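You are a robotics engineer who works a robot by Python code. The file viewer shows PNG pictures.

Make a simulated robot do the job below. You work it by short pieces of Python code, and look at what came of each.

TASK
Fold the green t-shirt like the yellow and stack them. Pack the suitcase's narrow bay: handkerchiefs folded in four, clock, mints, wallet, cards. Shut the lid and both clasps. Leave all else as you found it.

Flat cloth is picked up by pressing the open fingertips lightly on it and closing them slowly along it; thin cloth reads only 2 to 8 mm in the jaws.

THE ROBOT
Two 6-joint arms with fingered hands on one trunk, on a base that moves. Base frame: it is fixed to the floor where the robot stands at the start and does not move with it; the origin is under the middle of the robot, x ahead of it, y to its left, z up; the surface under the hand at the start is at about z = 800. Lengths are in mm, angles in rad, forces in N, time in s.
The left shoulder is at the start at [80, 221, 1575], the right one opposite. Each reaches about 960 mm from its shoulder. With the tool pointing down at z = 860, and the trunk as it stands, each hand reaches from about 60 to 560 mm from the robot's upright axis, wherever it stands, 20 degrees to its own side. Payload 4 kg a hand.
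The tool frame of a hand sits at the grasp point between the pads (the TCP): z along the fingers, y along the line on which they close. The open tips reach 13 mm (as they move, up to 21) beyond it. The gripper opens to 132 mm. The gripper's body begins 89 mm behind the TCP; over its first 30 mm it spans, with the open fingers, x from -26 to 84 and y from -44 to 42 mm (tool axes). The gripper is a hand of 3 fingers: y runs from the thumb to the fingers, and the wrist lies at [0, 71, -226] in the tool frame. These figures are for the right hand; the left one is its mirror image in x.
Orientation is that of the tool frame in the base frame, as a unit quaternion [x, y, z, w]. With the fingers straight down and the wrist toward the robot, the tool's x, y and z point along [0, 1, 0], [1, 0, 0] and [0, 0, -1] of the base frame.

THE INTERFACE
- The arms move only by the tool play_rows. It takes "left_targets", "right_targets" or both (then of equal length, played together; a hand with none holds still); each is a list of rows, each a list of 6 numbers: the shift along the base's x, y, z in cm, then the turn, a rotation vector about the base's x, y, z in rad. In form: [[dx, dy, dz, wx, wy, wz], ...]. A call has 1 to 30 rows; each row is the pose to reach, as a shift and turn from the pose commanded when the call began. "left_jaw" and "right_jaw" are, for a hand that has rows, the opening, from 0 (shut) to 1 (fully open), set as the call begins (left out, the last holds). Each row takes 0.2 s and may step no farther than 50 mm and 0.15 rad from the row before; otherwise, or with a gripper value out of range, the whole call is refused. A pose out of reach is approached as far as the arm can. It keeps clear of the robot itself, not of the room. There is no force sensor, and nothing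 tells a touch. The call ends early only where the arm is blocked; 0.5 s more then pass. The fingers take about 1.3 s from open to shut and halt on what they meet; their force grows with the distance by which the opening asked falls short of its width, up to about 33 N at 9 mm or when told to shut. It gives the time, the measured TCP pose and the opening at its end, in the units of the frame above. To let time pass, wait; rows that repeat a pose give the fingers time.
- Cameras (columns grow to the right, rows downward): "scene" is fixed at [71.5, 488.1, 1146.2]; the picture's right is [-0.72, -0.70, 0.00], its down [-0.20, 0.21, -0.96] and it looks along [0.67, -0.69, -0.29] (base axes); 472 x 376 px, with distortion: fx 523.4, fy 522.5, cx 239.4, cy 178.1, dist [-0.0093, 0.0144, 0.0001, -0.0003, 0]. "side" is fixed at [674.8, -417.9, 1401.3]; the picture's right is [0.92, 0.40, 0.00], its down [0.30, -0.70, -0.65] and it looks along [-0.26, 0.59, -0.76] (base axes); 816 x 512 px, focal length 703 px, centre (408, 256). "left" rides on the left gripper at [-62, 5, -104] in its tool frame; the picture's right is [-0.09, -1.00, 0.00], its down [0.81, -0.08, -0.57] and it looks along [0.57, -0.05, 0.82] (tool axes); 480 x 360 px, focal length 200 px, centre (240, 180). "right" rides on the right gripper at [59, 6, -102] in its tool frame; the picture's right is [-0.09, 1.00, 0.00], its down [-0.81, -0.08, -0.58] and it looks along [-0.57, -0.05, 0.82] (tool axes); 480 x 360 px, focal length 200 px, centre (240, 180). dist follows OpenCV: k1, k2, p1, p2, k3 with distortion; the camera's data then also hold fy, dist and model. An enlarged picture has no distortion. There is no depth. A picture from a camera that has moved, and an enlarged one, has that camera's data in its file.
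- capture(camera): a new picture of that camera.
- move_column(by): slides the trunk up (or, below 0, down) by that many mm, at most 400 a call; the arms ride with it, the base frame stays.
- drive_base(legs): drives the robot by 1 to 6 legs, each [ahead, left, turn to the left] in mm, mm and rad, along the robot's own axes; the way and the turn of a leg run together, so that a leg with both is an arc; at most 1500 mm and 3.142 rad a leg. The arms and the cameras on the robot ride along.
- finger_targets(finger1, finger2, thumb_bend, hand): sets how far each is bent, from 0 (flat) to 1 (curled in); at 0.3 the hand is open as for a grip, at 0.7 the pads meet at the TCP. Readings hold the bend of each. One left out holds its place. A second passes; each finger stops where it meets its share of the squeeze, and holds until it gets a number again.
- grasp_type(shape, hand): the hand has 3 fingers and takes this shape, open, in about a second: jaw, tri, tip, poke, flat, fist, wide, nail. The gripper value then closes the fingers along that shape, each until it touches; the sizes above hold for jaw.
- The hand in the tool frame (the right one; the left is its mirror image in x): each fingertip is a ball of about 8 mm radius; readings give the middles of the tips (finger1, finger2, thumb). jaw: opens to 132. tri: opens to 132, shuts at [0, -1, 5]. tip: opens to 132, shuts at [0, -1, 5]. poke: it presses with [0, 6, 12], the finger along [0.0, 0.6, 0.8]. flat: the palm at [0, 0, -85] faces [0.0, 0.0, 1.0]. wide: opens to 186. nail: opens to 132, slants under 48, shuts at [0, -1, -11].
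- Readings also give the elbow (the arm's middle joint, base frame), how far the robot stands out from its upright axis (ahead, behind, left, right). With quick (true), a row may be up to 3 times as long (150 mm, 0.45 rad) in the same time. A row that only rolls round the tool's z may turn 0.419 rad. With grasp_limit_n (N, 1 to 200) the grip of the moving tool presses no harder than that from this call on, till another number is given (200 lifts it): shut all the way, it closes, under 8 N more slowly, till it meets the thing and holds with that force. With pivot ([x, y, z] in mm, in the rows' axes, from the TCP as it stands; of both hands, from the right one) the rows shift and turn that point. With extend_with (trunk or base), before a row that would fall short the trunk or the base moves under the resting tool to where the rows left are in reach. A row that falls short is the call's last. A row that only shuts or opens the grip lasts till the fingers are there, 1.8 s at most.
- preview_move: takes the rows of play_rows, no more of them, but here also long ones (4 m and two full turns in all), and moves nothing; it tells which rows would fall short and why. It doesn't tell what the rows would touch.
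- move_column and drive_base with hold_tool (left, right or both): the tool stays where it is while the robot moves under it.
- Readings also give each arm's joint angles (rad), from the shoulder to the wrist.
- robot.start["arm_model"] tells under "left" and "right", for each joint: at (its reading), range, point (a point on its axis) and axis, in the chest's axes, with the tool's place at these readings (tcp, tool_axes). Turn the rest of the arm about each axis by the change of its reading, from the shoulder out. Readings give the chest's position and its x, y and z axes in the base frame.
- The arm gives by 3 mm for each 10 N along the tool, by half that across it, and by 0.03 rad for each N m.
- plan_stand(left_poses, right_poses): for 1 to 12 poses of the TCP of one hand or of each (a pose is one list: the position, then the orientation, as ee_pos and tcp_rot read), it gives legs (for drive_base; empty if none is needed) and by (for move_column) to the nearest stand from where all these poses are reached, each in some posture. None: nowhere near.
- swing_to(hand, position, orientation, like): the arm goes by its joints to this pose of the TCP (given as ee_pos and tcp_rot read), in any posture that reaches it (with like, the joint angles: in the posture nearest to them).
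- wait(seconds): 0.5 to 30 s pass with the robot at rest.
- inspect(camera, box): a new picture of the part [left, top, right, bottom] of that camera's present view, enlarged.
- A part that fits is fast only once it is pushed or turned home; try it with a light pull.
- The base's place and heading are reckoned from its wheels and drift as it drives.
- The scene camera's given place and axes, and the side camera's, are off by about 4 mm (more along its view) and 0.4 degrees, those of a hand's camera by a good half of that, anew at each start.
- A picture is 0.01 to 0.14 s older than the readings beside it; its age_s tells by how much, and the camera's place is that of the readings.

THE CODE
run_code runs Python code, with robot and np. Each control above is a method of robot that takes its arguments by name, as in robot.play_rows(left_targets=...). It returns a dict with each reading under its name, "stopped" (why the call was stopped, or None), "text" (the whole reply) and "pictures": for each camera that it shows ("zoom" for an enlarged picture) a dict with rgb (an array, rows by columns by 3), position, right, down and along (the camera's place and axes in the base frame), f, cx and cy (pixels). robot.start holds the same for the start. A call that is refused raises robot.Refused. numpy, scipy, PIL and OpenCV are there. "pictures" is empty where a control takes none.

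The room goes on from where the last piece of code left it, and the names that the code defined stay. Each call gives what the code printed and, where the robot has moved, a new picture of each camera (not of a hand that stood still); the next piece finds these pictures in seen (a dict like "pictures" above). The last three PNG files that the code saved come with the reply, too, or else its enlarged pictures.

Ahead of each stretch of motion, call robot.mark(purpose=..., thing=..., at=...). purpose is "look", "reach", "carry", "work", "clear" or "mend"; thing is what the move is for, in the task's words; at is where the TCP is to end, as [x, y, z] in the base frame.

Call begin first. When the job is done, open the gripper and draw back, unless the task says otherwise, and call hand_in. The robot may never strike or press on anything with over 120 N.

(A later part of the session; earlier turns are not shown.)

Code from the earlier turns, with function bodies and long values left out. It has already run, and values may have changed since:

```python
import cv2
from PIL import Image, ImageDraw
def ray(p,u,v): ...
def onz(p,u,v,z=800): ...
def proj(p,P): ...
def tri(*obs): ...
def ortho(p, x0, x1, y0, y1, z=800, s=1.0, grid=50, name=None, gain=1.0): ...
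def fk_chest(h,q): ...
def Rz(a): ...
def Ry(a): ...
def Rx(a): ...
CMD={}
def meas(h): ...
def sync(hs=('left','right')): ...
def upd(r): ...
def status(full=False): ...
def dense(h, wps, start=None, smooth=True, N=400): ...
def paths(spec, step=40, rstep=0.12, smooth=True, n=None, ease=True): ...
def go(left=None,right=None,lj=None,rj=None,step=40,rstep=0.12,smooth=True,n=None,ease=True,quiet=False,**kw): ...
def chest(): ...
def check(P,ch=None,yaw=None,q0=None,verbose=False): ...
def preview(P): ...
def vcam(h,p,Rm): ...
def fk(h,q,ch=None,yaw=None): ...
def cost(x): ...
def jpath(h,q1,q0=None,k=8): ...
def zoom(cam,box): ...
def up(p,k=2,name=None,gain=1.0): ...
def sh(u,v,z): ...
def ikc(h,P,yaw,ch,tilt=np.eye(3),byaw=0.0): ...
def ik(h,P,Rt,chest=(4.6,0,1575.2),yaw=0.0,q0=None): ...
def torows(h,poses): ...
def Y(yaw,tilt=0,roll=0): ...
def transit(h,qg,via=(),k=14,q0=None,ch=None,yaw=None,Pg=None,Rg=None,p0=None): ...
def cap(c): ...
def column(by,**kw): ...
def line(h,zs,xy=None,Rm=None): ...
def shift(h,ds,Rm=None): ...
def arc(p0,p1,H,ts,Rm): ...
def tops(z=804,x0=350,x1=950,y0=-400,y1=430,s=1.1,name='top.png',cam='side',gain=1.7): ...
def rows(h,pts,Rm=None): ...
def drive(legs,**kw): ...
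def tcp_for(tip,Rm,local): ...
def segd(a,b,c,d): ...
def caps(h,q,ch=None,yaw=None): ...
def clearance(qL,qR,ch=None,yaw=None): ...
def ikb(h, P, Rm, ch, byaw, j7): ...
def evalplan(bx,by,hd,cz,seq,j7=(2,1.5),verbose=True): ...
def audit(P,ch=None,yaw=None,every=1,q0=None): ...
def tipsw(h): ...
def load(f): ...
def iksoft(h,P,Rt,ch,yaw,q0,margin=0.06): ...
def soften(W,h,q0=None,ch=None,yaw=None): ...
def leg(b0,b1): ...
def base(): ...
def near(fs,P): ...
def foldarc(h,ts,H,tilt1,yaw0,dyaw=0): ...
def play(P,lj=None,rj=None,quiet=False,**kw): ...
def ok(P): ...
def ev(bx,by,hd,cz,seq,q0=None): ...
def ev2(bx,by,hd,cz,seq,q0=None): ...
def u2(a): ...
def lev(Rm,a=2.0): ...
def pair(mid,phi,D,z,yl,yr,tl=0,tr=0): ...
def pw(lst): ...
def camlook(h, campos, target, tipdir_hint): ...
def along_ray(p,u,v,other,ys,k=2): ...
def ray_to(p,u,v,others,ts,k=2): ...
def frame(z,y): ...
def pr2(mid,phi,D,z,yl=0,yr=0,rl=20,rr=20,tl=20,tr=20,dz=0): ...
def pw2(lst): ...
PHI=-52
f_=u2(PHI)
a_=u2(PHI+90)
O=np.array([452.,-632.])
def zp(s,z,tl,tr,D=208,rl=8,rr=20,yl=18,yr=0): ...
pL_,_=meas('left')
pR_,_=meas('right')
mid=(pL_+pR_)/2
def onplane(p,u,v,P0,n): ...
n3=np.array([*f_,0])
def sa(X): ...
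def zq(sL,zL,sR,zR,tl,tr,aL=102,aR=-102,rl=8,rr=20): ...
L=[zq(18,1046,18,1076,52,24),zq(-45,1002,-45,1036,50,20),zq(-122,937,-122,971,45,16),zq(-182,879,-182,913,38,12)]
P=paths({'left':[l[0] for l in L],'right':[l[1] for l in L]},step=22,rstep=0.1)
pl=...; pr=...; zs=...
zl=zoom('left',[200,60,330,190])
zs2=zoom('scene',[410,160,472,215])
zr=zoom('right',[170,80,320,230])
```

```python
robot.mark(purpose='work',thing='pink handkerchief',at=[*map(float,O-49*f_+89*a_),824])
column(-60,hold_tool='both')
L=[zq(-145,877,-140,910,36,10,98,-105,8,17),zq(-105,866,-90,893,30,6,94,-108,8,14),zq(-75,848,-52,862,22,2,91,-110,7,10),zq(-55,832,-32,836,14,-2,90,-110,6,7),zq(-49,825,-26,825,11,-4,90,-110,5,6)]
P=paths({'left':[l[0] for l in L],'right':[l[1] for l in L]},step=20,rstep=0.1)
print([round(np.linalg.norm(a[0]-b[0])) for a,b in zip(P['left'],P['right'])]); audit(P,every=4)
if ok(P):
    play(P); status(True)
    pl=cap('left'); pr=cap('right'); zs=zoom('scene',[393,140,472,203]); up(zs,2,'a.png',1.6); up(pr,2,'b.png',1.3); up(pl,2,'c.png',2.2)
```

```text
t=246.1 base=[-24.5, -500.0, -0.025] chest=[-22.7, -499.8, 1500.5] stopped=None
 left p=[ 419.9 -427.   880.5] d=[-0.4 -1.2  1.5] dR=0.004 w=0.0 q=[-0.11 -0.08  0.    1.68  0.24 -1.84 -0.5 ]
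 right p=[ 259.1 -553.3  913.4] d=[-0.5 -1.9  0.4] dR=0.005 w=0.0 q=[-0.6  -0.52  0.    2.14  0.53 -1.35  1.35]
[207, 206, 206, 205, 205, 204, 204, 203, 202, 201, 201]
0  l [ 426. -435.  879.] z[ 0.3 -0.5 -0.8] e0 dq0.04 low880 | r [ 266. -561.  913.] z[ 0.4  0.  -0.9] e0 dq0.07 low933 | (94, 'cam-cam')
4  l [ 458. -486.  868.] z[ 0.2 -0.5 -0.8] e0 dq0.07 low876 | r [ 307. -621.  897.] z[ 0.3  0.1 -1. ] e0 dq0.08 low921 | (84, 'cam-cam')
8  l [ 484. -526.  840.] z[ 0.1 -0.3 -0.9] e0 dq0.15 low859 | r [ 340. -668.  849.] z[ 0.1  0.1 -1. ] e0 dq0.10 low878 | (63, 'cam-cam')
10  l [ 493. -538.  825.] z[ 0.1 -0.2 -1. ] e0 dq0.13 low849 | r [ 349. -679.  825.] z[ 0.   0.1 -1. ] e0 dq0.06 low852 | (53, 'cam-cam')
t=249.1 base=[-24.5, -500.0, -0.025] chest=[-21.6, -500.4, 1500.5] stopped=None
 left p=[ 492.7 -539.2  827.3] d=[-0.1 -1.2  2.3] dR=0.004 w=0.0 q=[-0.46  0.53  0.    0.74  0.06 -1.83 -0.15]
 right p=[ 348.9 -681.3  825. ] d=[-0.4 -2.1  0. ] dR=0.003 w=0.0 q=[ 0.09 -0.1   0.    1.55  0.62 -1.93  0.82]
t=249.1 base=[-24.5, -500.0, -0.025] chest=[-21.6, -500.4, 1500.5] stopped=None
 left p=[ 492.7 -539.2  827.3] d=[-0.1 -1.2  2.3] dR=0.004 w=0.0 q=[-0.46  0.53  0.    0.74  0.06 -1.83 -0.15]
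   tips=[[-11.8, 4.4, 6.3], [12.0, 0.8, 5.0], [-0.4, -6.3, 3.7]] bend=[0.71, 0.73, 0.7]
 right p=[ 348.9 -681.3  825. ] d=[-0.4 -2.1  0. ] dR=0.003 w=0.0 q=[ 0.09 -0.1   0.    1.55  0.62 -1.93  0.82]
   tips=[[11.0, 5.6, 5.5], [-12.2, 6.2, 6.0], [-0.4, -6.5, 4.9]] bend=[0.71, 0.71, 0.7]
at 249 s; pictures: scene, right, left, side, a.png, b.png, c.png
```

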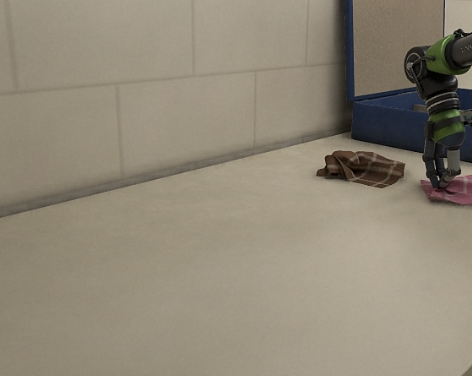

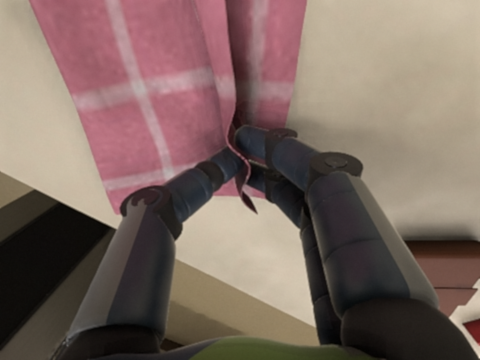

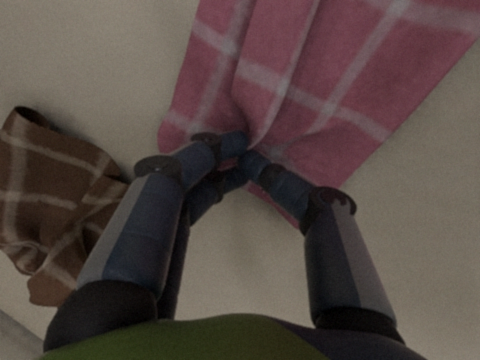

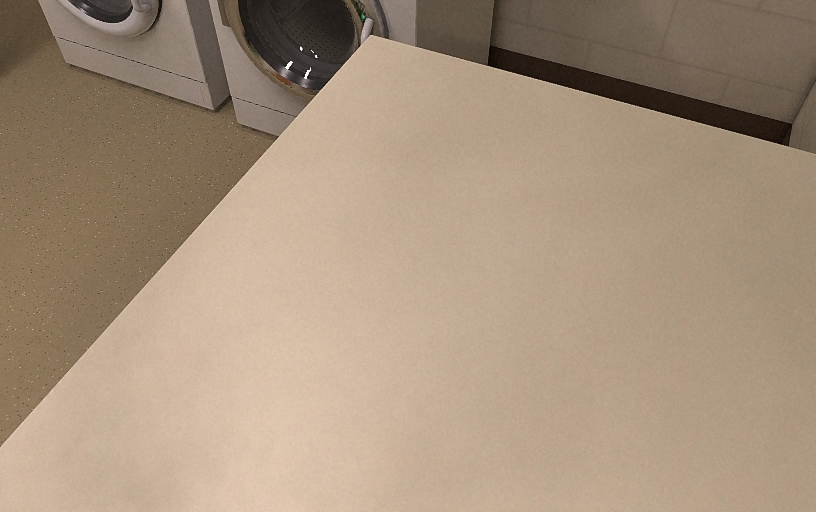

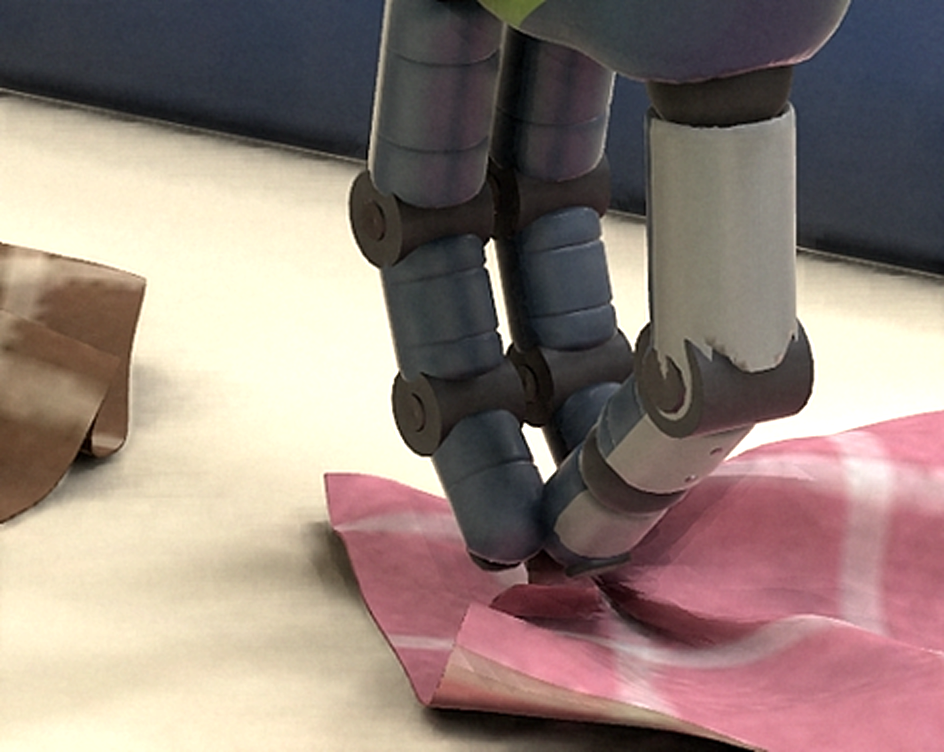

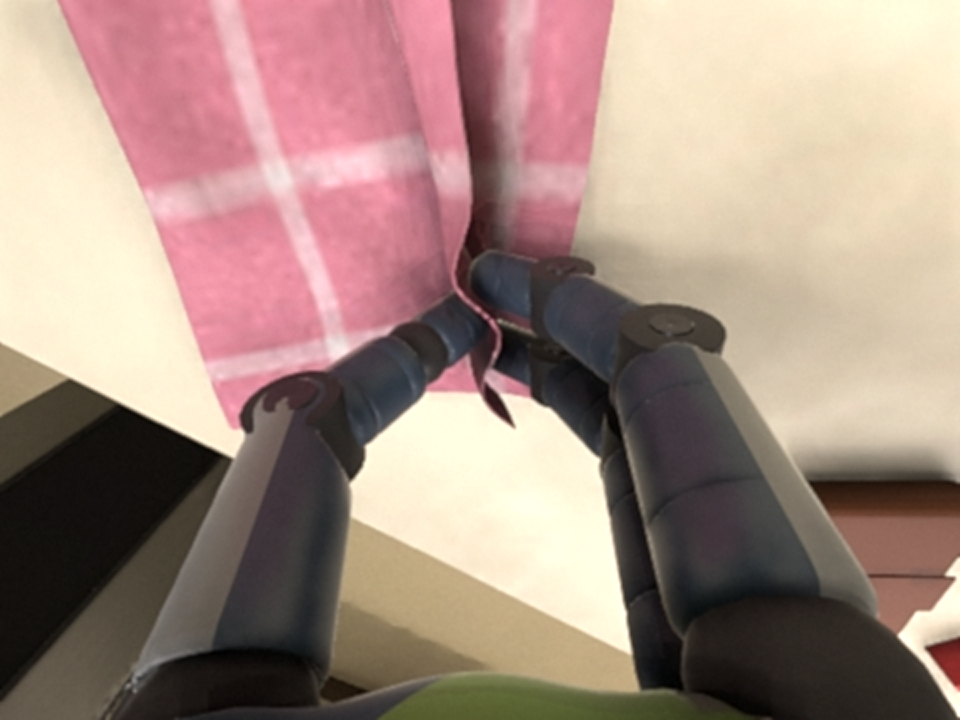

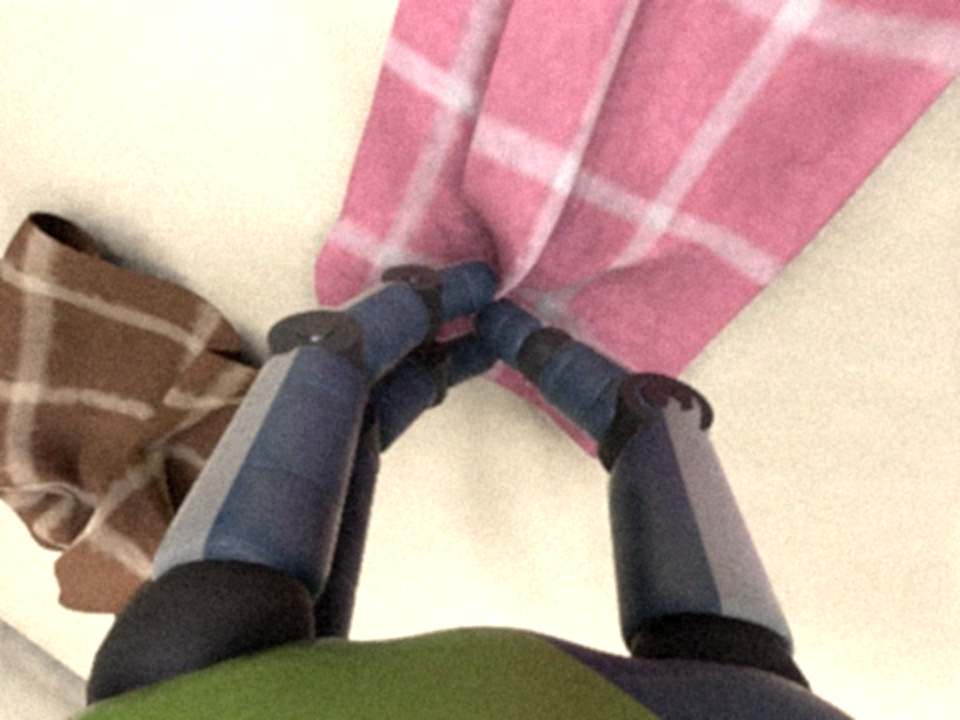

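```python
print('L fold',[sa(onz(pl,u/2,v/2,806)) for u,v in [(958,75),(780,270),(680,370)]],'L edge',[sa(onz(pl,u/2,v/2,802)) for u,v in [(400,2),(387,50),(340,215)]])
print('L top stripe2',[sa(onz(pl,u/2,v/2,806)) for u,v in [(795,12),(657,218),(552,298)]])
print('R fold',[sa(onz(pr,u/2,v/2,806)) for u,v in [(62,2),(145,195),(230,430)]],'R edge',[sa(onz(pr,u/2,v/2,802)) for u,v in [(612,2),(575,250)]])
print('R top stripe2',[sa(onz(pr,u/2,v/2,806)) for u,v in [(228,2),(278,178),(335,350)]])
```

```text
L fold [array([-128.,  -18.,  806.]), array([-125.,   37.,  806.]), array([-121.,   79.,  806.])] L edge [array([  9.,  22., 802.]), array([  9.,  33., 802.]), array([ 10.,  84., 802.])]
L top stripe2 [array([-85., -13., 806.]), array([-84.,  40., 806.]), array([-68.,  76., 806.])]
R fold [array([-125.,  -26.,  806.]), array([-127.,  -72.,  806.]), array([-137., -164.,  806.])] R edge [array([ 11., -39., 802.]), array([  4., -98., 802.])]
R top stripe2 [array([-82., -31., 806.]), array([-82., -70., 806.]), array([ -81., -128.,  806.])]
at 249 s; pictures: none, as the robot has not moved
```

```python
L=[zq(-46,824,-22,824,11,-4,90,-110,5,6),zq(-44,823,-20,824,11,-4,90,-110,5,6),zq(-36,822,-14,823,11,-3,91,-111,4,5),zq(-20,822,0,823,10,-2,93,-112,3,4),zq(0,822,16,823,10,-1,96,-114,3,4),zq(20,824,30,826,10,0,99,-115,3,4),zq(32,836,38,840,12,2,100,-115,3,4),zq(28,862,32,866,18,6,100,-115,3,4),zq(10,892,14,895,24,10,100,-115,3,4)]
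P={'left':[l[0] for l in L],'right':[l[1] for l in L]}; audit(P,every=2)
if ok(P):
    robot.mark(purpose='clear',thing='pink handkerchief',at=[*map(float,L[-1][0][0])])
    play(P,lj=0.25,rj=0.25); status(True)
    pl=cap('left'); pr=cap('right'); zs=zoom('scene',[393,140,472,203]); up(zs,2,'a.png',1.6); up(pr,2,'b.png',1.3); up(pl,2,'c.png',2.2)
```

```text
0  l [ 495. -540.  824.] z[ 0.1 -0.2 -1. ] e0 dq0.08 low848 | r [ 352. -682.  824.] z[ 0.   0.1 -1. ] e0 dq0.02 low851 | (53, 'cam-cam')
2  l [ 502. -548.  822.] z[ 0.1 -0.2 -1. ] e0 dq0.07 low846 | r [ 356. -689.  823.] z[ 0.   0.1 -1. ] e0 dq0.02 low851 | (50, 'cam-cam')
4  l [ 528. -573.  822.] z[ 0.1 -0.2 -1. ] e13 dq0.03 low850 | r [ 372. -715.  823.] z[ 0.   0.1 -1. ] e0 dq0.03 low852 | (49, 'cam-cam')
6  l [ 551. -596.  836.] z[ 0.1 -0.2 -1. ] e20 dq0.02 low865 | r [ 385. -733.  840.] z[ 0.1  0.  -1. ] e0 dq0.06 low869 | (50, 'cam-cam')
8  l [ 537. -578.  892.] z[ 0.2 -0.3 -0.9] e0 dq0.49 low906 | r [ 370. -714.  895.] z[ 0.2 -0.1 -1. ] e0 dq0.16 low919 | (56, 'cam-cam')
left hand would fall short: row 5, 6, 7 (row 5: the arm is stretched; short by 20.0 mm and 0.0 rad; another posture of the arm reaches the last pose; with extend_with the robot looks for a place from which the rows are in reach)
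at 249 s; pictures: scene, side
```

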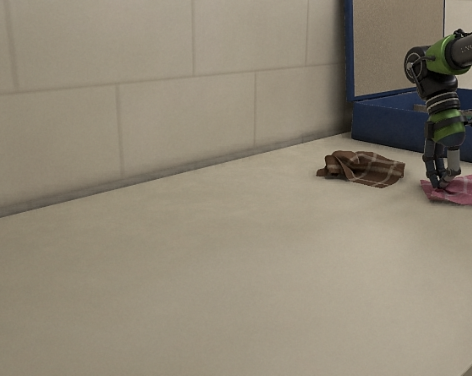

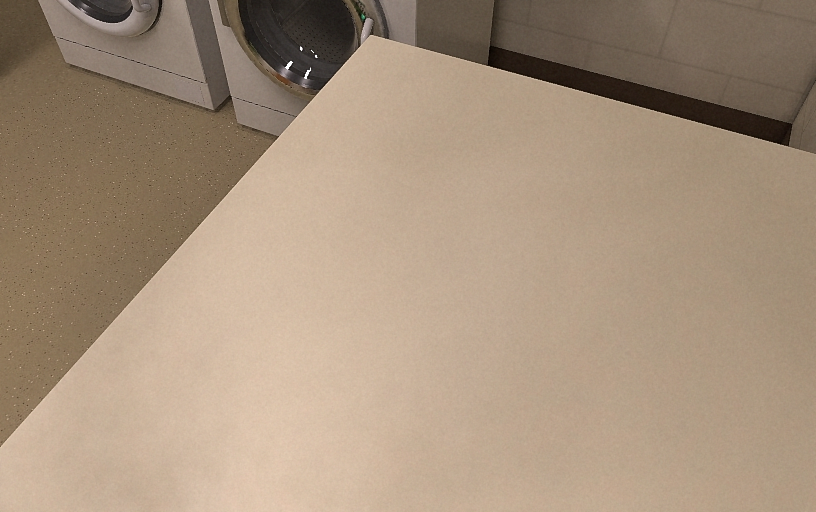

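```python
L=[zq(-46,825,-22,825,12,-4,90,-110,5,6),zq(-44,825,-20,825,13,-4,90,-110,5,6),zq(-43,826,-19,825,14,-3,90,-110,5,6)]
P={'left':[l[0] for l in L],'right':[l[1] for l in L]}
robot.mark(purpose='clear',thing='pink handkerchief',at=[*map(float,L[-1][0][0])])
play(P,lj=0.25,rj=0.25); status(True)
pl=cap('left'); pr=cap('right'); zs=zoom('scene',[393,140,472,203]); up(zs,2,'a.png',1.6); up(pr,2,'b.png',1.3); up(pl,2,'c.png',2.2)
```

```text
t=250.3 base=[-24.4, -500.0, -0.025] chest=[-20.9, -500.6, 1500.5] stopped=None
 left p=[ 496.3 -543.4  826.4] d=[-0.1 -0.7  0.4] dR=0.007 w=34.6 q=[-0.45  0.5   0.    0.79  0.09 -1.8  -0.16]
 right p=[ 353.8 -686.8  824.7] d=[ 0.2 -2.  -0.3] dR=0.006 w=33.9 q=[ 0.1  -0.09  0.    1.55  0.6  -1.92  0.81]
t=250.3 base=[-24.4, -500.0, -0.025] chest=[-20.9, -500.6, 1500.5] stopped=None
 left p=[ 496.3 -543.4  826.4] d=[-0.1 -0.7  0.4] dR=0.007 w=34.6 q=[-0.45  0.5   0.    0.79  0.09 -1.8  -0.16]
   tips=[[-11.7, 24.6, 4.9], [12.2, 24.3, 4.2], [0.3, -25.2, 3.9]] bend=[0.6, 0.6, 0.59]
 right p=[ 353.8 -686.8  824.7] d=[ 0.2 -2.  -0.3] dR=0.006 w=33.9 q=[ 0.1  -0.09  0.    1.55  0.6  -1.92  0.81]
   tips=[[12.0, 25.0, 5.1], [-12.7, 24.4, 4.7], [-0.5, -26.3, 3.6]] bend=[0.6, 0.6, 0.6]
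at 250 s; pictures: scene, right, left, side, a.png, b.png, c.png
```

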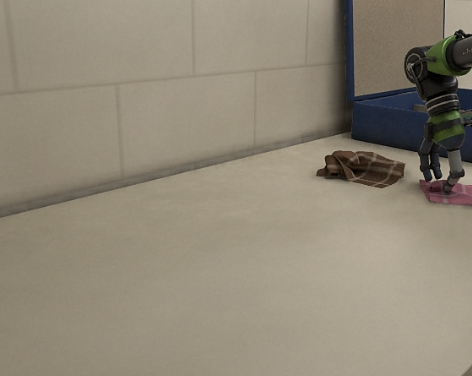

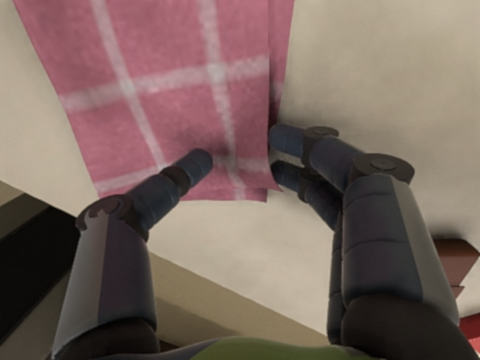

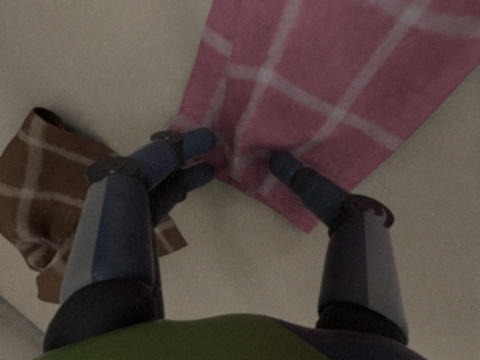

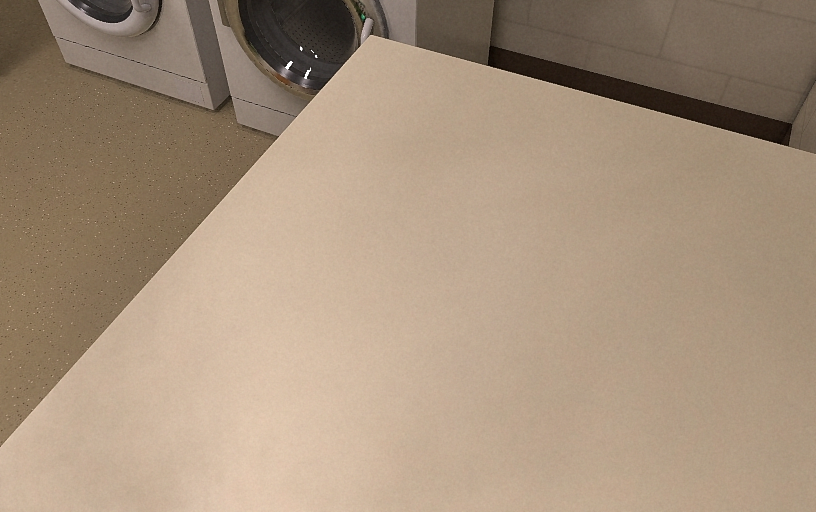

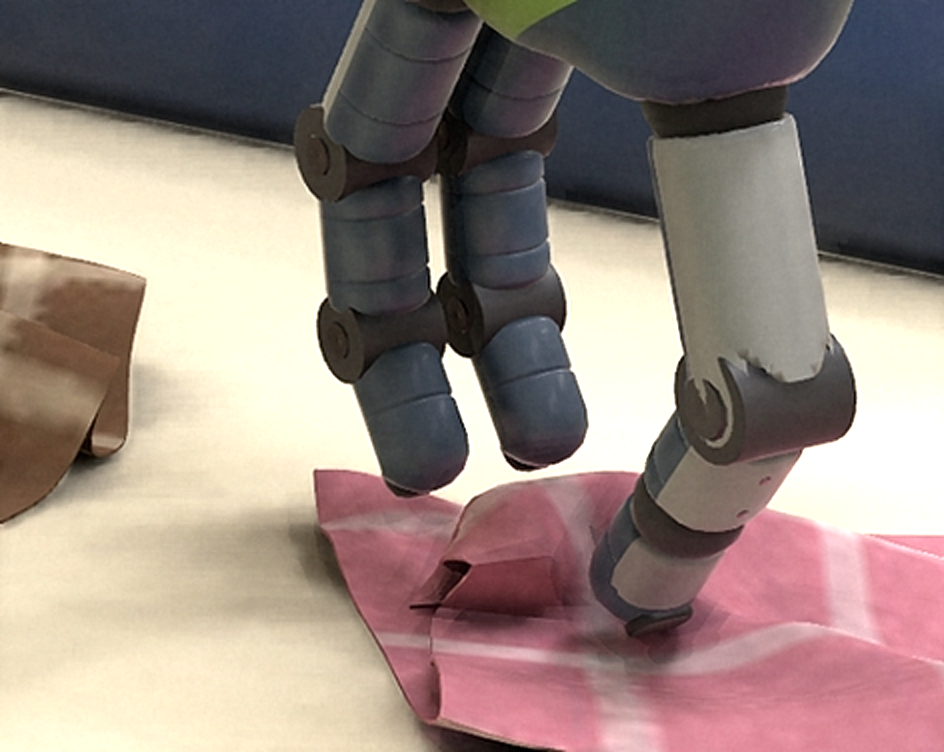

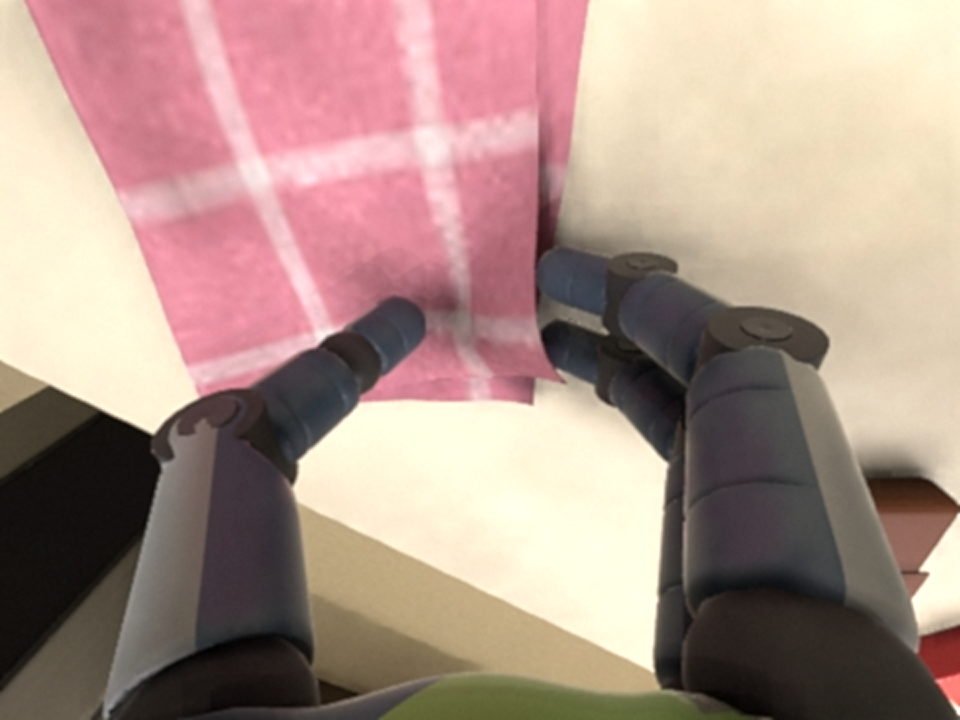

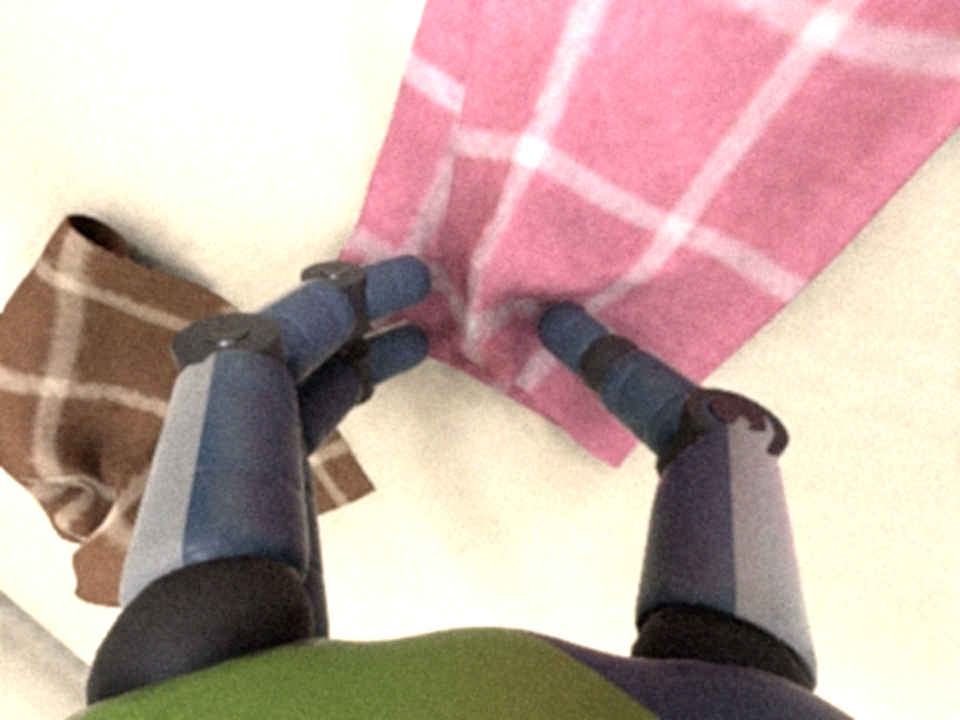

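```python
zl=zoom('left',[170,100,310,215]); up(zl,2,'a.png',2.2)
ortho(pl,400,620,-650,-430,z=806,s=4,name='b.png',gain=2.0,grid=25)
```

```text
at 250 s; pictures: a.png, b.png
```

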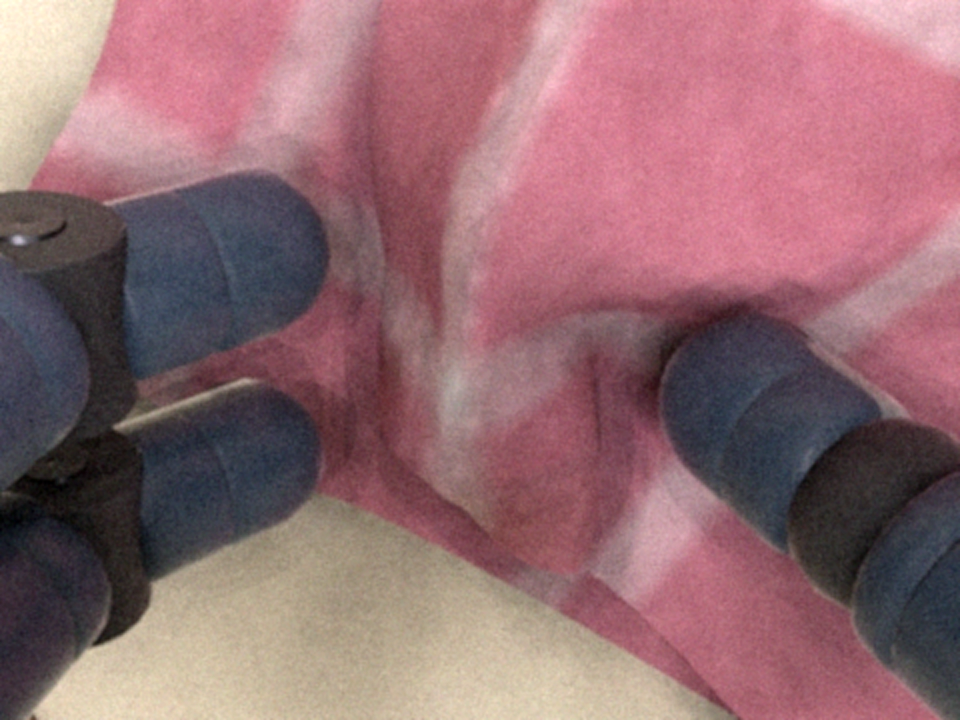

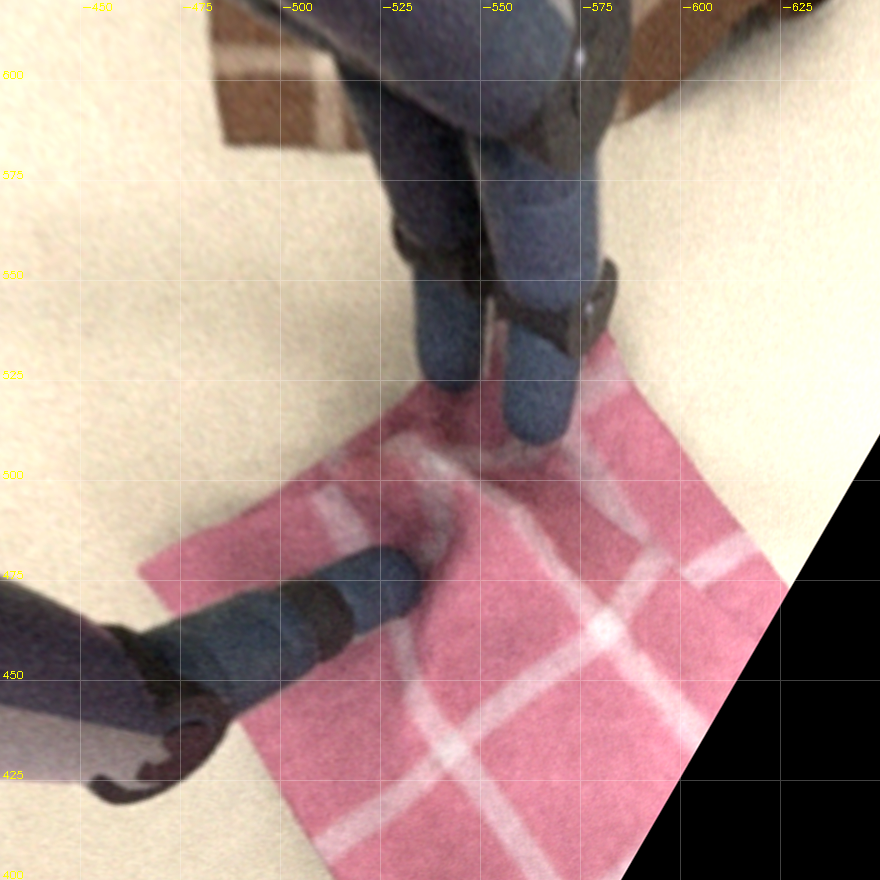

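```python
print(tipsw('left'))
th=np.array([0.3,-25.2,3.9])
def RLh(yaw,t): return Rz(yaw)@Y(0,t,0)
pts=[((486,-530,817.5),RLh(-42,14)),((500,-537,817),RLh(-52,13)),((516,-549,816.5),RLh(-62,13)),((532,-563,817),RLh(-72,13)),((540,-568,830),RLh(-80,12))]
Wl=[(tcp_for(p,Rm,th),Rm) for p,Rm in pts]+[(np.array([490,-545,895.]),RLh(-100,0))]
p0,R0_=CMD['right']
Wr=[(p0+d,Rz(y)@R0_) for d,y in (((0,-1,8),0),((0,-4,20),-5),((0,-10,34),-12),((0,-18,46),-20),((0,-24,56),-28),((5,-25,70),-50))]
P=paths({'left':Wl,'right':Wr},step=16,rstep=0.12); audit(P,every=2)
if ok(P):
    robot.mark(purpose='clear',thing='pink handkerchief',at=[*map(float,Wl[-1][0])])
    play(P); 
    pl=cap('left'); pr=cap('right'); zs=zoom('scene',[393,140,472,203]); up(zs,2,'a.png',1.6); up(pr,2,'b.png',1.3); up(pl,2,'c.png',2.2)
```

```text
[[ 510.61 -567.01  828.39]
 [ 523.53 -547.14  825.17]
 [ 475.86 -530.93  817.61]]
0  l [ 498. -543.  827.] z[ 0.1 -0.2 -1. ] e0 dq0.06 low848 | r [ 354. -685.  827.] z[ 0.1  0.1 -1. ] e0 dq0.01 low855 | (51, 'cam-cam')
2  l [ 508. -550.  827.] z[ 0.2 -0.2 -1. ] e0 dq0.08 low848 | r [ 354. -687.  838.] z[ 0.1  0.1 -1. ] e0 dq0.04 low866 | (50, 'cam-cam')
4  l [ 524. -567.  826.] z[ 0.1 -0.2 -1. ] e0 dq0.13 low848 | r [ 354. -693.  856.] z[ 0.1  0.1 -1. ] e0 dq0.07 low884 | (68, 'cam-cam')
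6  l [ 540. -586.  827.] z[ 0.1 -0.2 -1. ] e6 dq0.08 low850 | r [ 354. -703.  872.] z[ 0.1  0.1 -1. ] e0 dq0.07 low900 | (82, 'wrist-cam')
8  l [ 542. -590.  852.] z[ 0.  -0.2 -1. ] e1 dq0.06 low877 | r [ 354. -709.  886.] z[ 0.1  0.1 -1. ] e0 dq0.08 low914 | (84, 'wrist-cam')
10  l [ 526. -577.  874.] z[ 0.  -0.1 -1. ] e0 dq0.17 low901 | r [ 356. -710.  892.] z[ 0.1  0.  -1. ] e0 dq0.05 low920 | (76, 'wrist-cam')
12  l [ 506. -559.  887.] z[ 0. -0. -1.] e0 dq0.11 low916 | r [ 357. -710.  895.] z[ 0.1  0.  -1. ] e0 dq0.03 low923 | (72, 'wrist-cam')
14  l [ 490. -545.  895.] z[-0.  0. -1.] e0 dq0.04 low925 | r [ 359. -710.  895.] z[ 0.1  0.  -1. ] e0 dq0.01 low923 | (68, 'wrist-neck')
left hand would fall short: row 7, 8 (row 7: the arm is stretched; short by 9.0 mm and 0.07 rad; another posture of the arm reaches the last pose; with extend_with the robot looks for a place from which the rows are in reach)
at 250 s; pictures: scene, side
```

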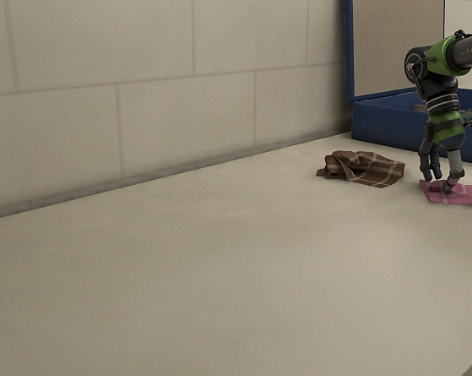

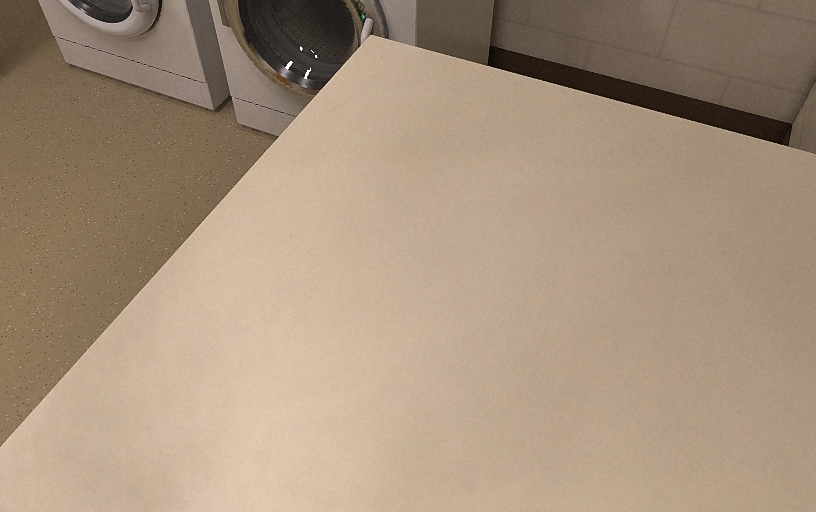

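```python
def lean(az,t): return Rz(az)@Ry(-t)@Rz(-az)
def RLh(yaw,t): return lean(-38,t)@Y(yaw)
pts=[((486,-530,817.5),RLh(-42,16)),((500,-537,817),RLh(-52,18)),((516,-549,816.5),RLh(-62,21)),((532,-563,817),RLh(-72,23)),((540,-568,830),RLh(-80,22))]
Wl=[(tcp_for(p,Rm,th),Rm) for p,Rm in pts]+[(np.array([490,-545,895.]),RLh(-100,4))]
P=paths({'left':Wl,'right':Wr},step=16,rstep=0.12); audit(P,every=3)
if ok(P):
    robot.mark(purpose='clear',thing='pink handkerchief',at=[*map(float,Wl[-1][0])])
    play(P); 
    pl=cap('left'); pr=cap('right'); zs=zoom('scene',[393,140,472,203]); up(zs,2,'a.png',1.6); up(pr,2,'b.png',1.3); up(pl,2,'c.png',2.2)
```

```text
0  l [ 498. -543.  827.] z[ 0.1 -0.2 -1. ] e0 dq0.06 low848 | r [ 354. -685.  827.] z[ 0.1  0.1 -1. ] e0 dq0.01 low855 | (50, 'cam-cam')
3  l [ 514. -556.  828.] z[ 0.2 -0.2 -1. ] e0 dq0.07 low846 | r [ 354. -689.  845.] z[ 0.1  0.1 -1. ] e0 dq0.05 low873 | (54, 'cam-cam')
6  l [ 537. -584.  829.] z[ 0.3 -0.2 -0.9] e0 dq0.06 low844 | r [ 354. -702.  870.] z[ 0.1  0.1 -1. ] e0 dq0.07 low898 | (47, 'wrist-cam')
9  l [ 534. -585.  863.] z[ 0.2 -0.2 -1. ] e0 dq0.11 low885 | r [ 355. -709.  889.] z[ 0.1  0.1 -1. ] e0 dq0.07 low917 | (58, 'wrist-cam')
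12  l [ 506. -560.  887.] z[ 0.1 -0.1 -1. ] e0 dq0.07 low914 | r [ 357. -710.  895.] z[ 0.1  0.  -1. ] e0 dq0.04 low923 | (67, 'wrist-neck')
14  l [ 490. -545.  895.] z[ 0.1 -0.  -1. ] e0 dq0.03 low924 | r [ 359. -710.  895.] z[ 0.1  0.  -1. ] e0 dq0.01 low923 | (65, 'wrist-neck')
t=253.8 base=[-24.5, -500.0, -0.025] chest=[-21.7, -500.7, 1500.5] stopped=None
 left p=[ 490.1 -546.6  896.1] d=[ 0.1 -1.6  1.1] dR=0.008 w=33.9 q=[-0.65  0.39  0.    1.17 -0.62 -1.82 -1.12]
 right p=[ 359.2 -712.   895. ] d=[ 0.6 -2.2 -0. ] dR=0.005 w=33.9 q=[ 0.21 -0.28  0.    1.92  0.75 -1.56  1.52]
at 254 s; pictures: scene, right, left, side, a.png, b.png, c.png
```

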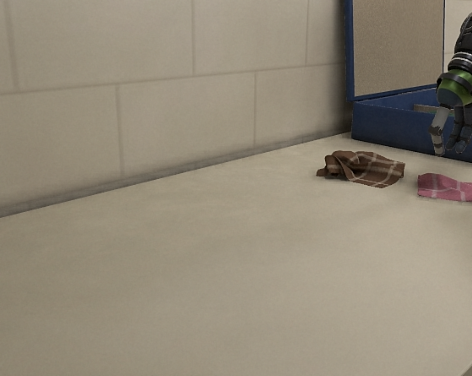

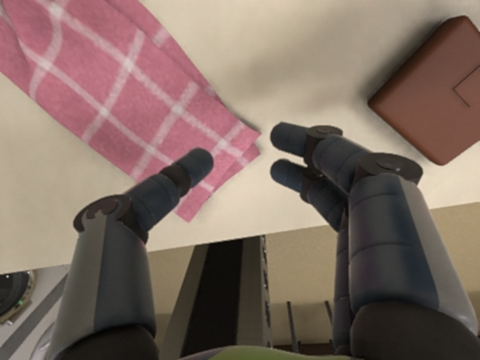

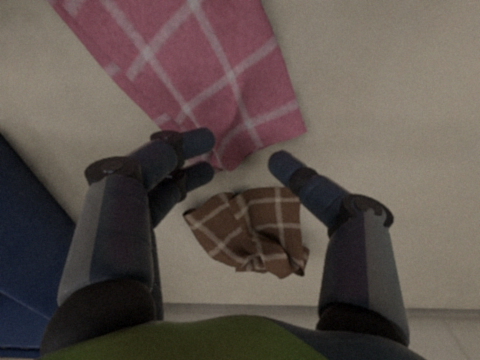

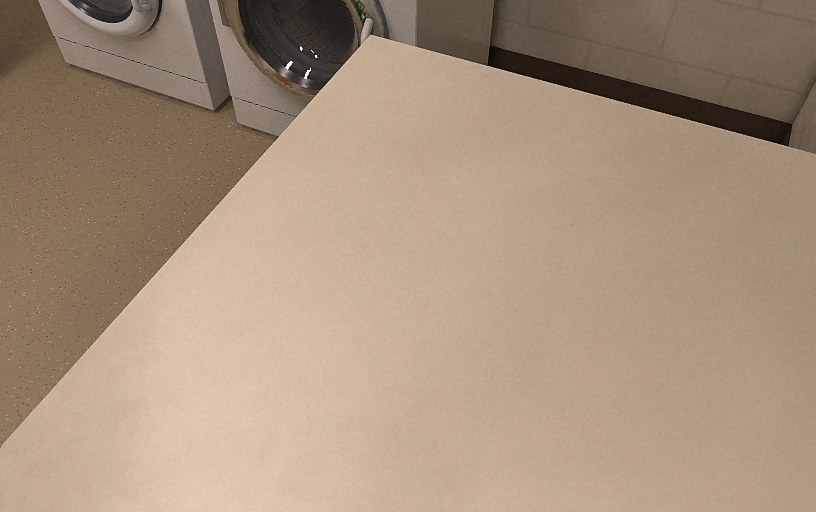

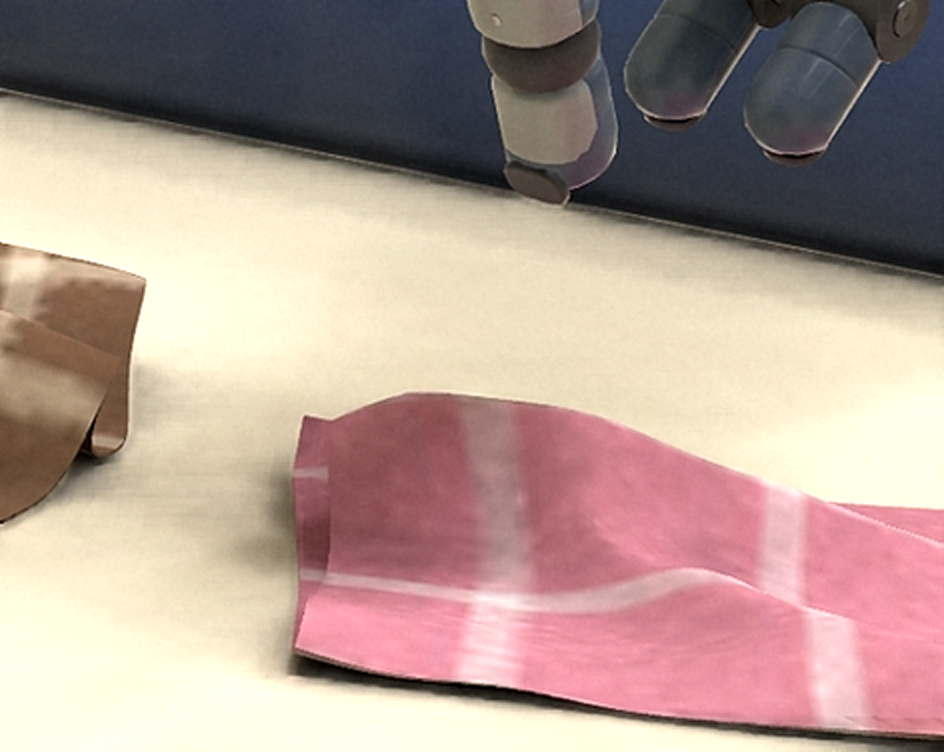

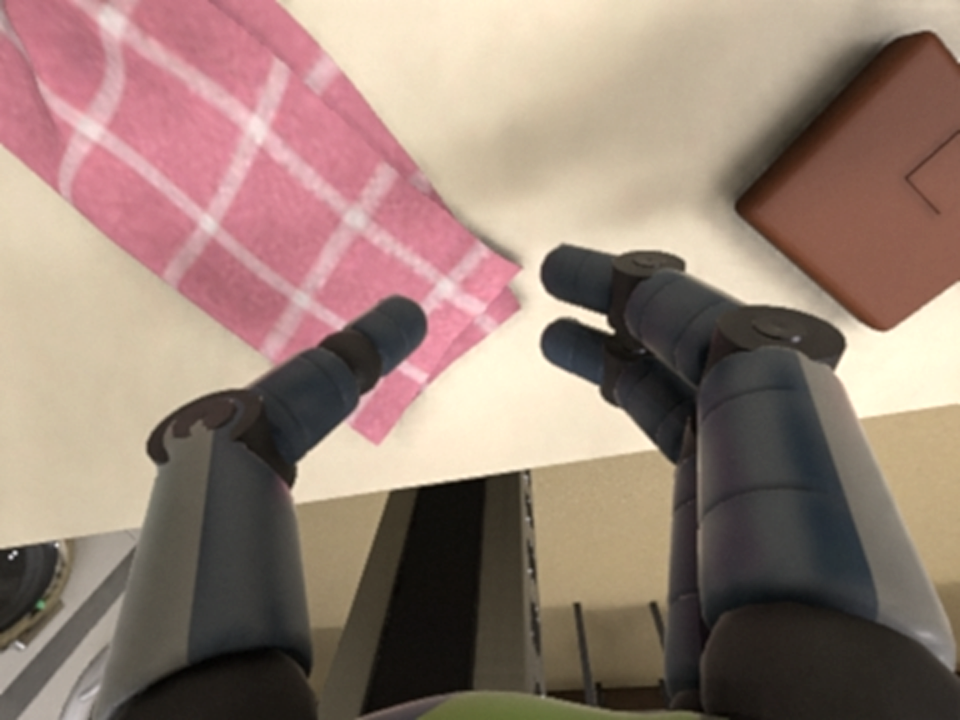

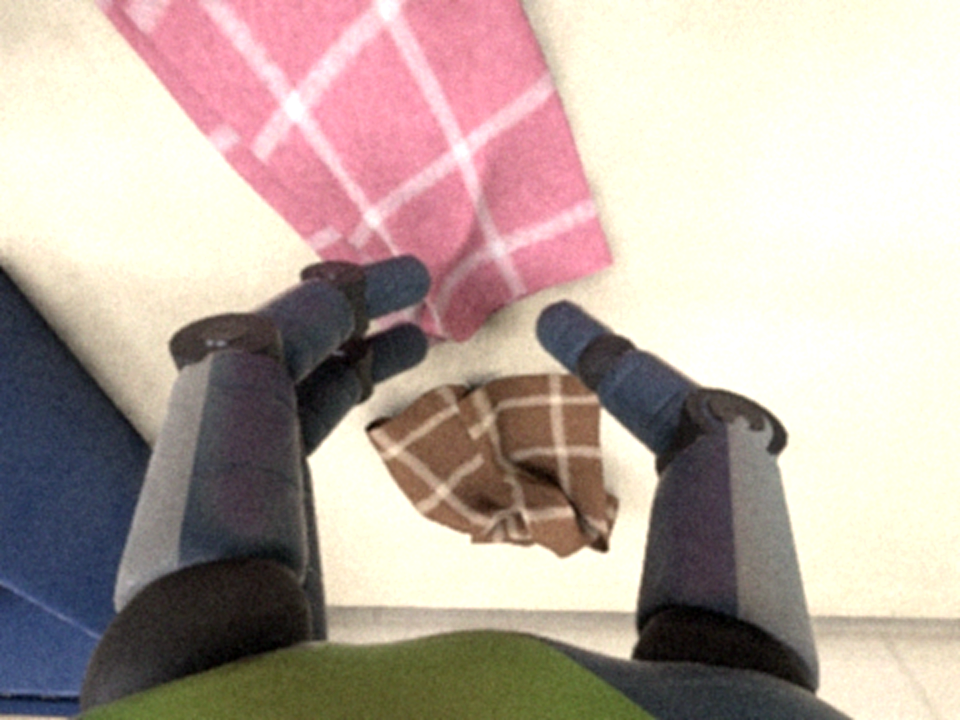

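```python
def orth2(p,O,phi,s0,s1,a0,a1,z=805,k=3,name=None,gain=1.0,grid=25):
    # rows: s downward, columns: a to the right
    f=u2(phi); a=u2(phi+90); ss=np.arange(s0,s1,1/k); aa=np.arange(a0,a1,1/k); S,A=np.meshgrid(ss,aa,indexing='ij')
    Pw=np.c_[np.array(O)+S.reshape(-1,1)*f+A.reshape(-1,1)*a,np.full(S.size,z)]
    uv,zc=proj(p,Pw); uv[zc<=1]=-1e4
    im=cv2.remap(np.ascontiguousarray(p['rgb']),uv[:,0].reshape(S.shape).astype(np.float32),uv[:,1].reshape(S.shape).astype(np.float32),cv2.INTER_CUBIC)
    im=np.clip(im*float(gain),0,255).astype(np.uint8); ov=im.copy()
    for s in np.arange(np.ceil(s0/grid)*grid,s1,grid): cv2.line(ov,(0,int((s-s0)*k)),(im.shape[1],int((s-s0)*k)),(0,0,255),1)
    for x in np.arange(np.ceil(a0/grid)*grid,a1,grid): cv2.line(ov,(int((x-a0)*k),0),(int((x-a0)*k),im.shape[0]),(0,0,255),1)
    im=cv2.addWeighted(ov,0.3,im,0.7,0)
    for s in np.arange(np.ceil(s0/grid)*grid,s1,grid): cv2.putText(im,str(int(s)),(2,int((s-s0)*k)-2),0,0.35,(0,0,255),1)
    for x in np.arange(np.ceil(a0/grid)*grid,a1,grid): cv2.putText(im,str(int(x)),(int((x-a0)*k)+2,10),0,0.35,(0,0,255),1)
    if name: Image.fromarray(im).save(name)
    return im
i1=orth2(pl,O,PHI,-160,60,-180,160,gain=2.0); i2=orth2(pr,O,PHI,-160,60,-180,160,gain=1.2)
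Image.fromarray(np.vstack([i1,i2])).save('a.png')
```

```text
at 254 s; pictures: a.png
```

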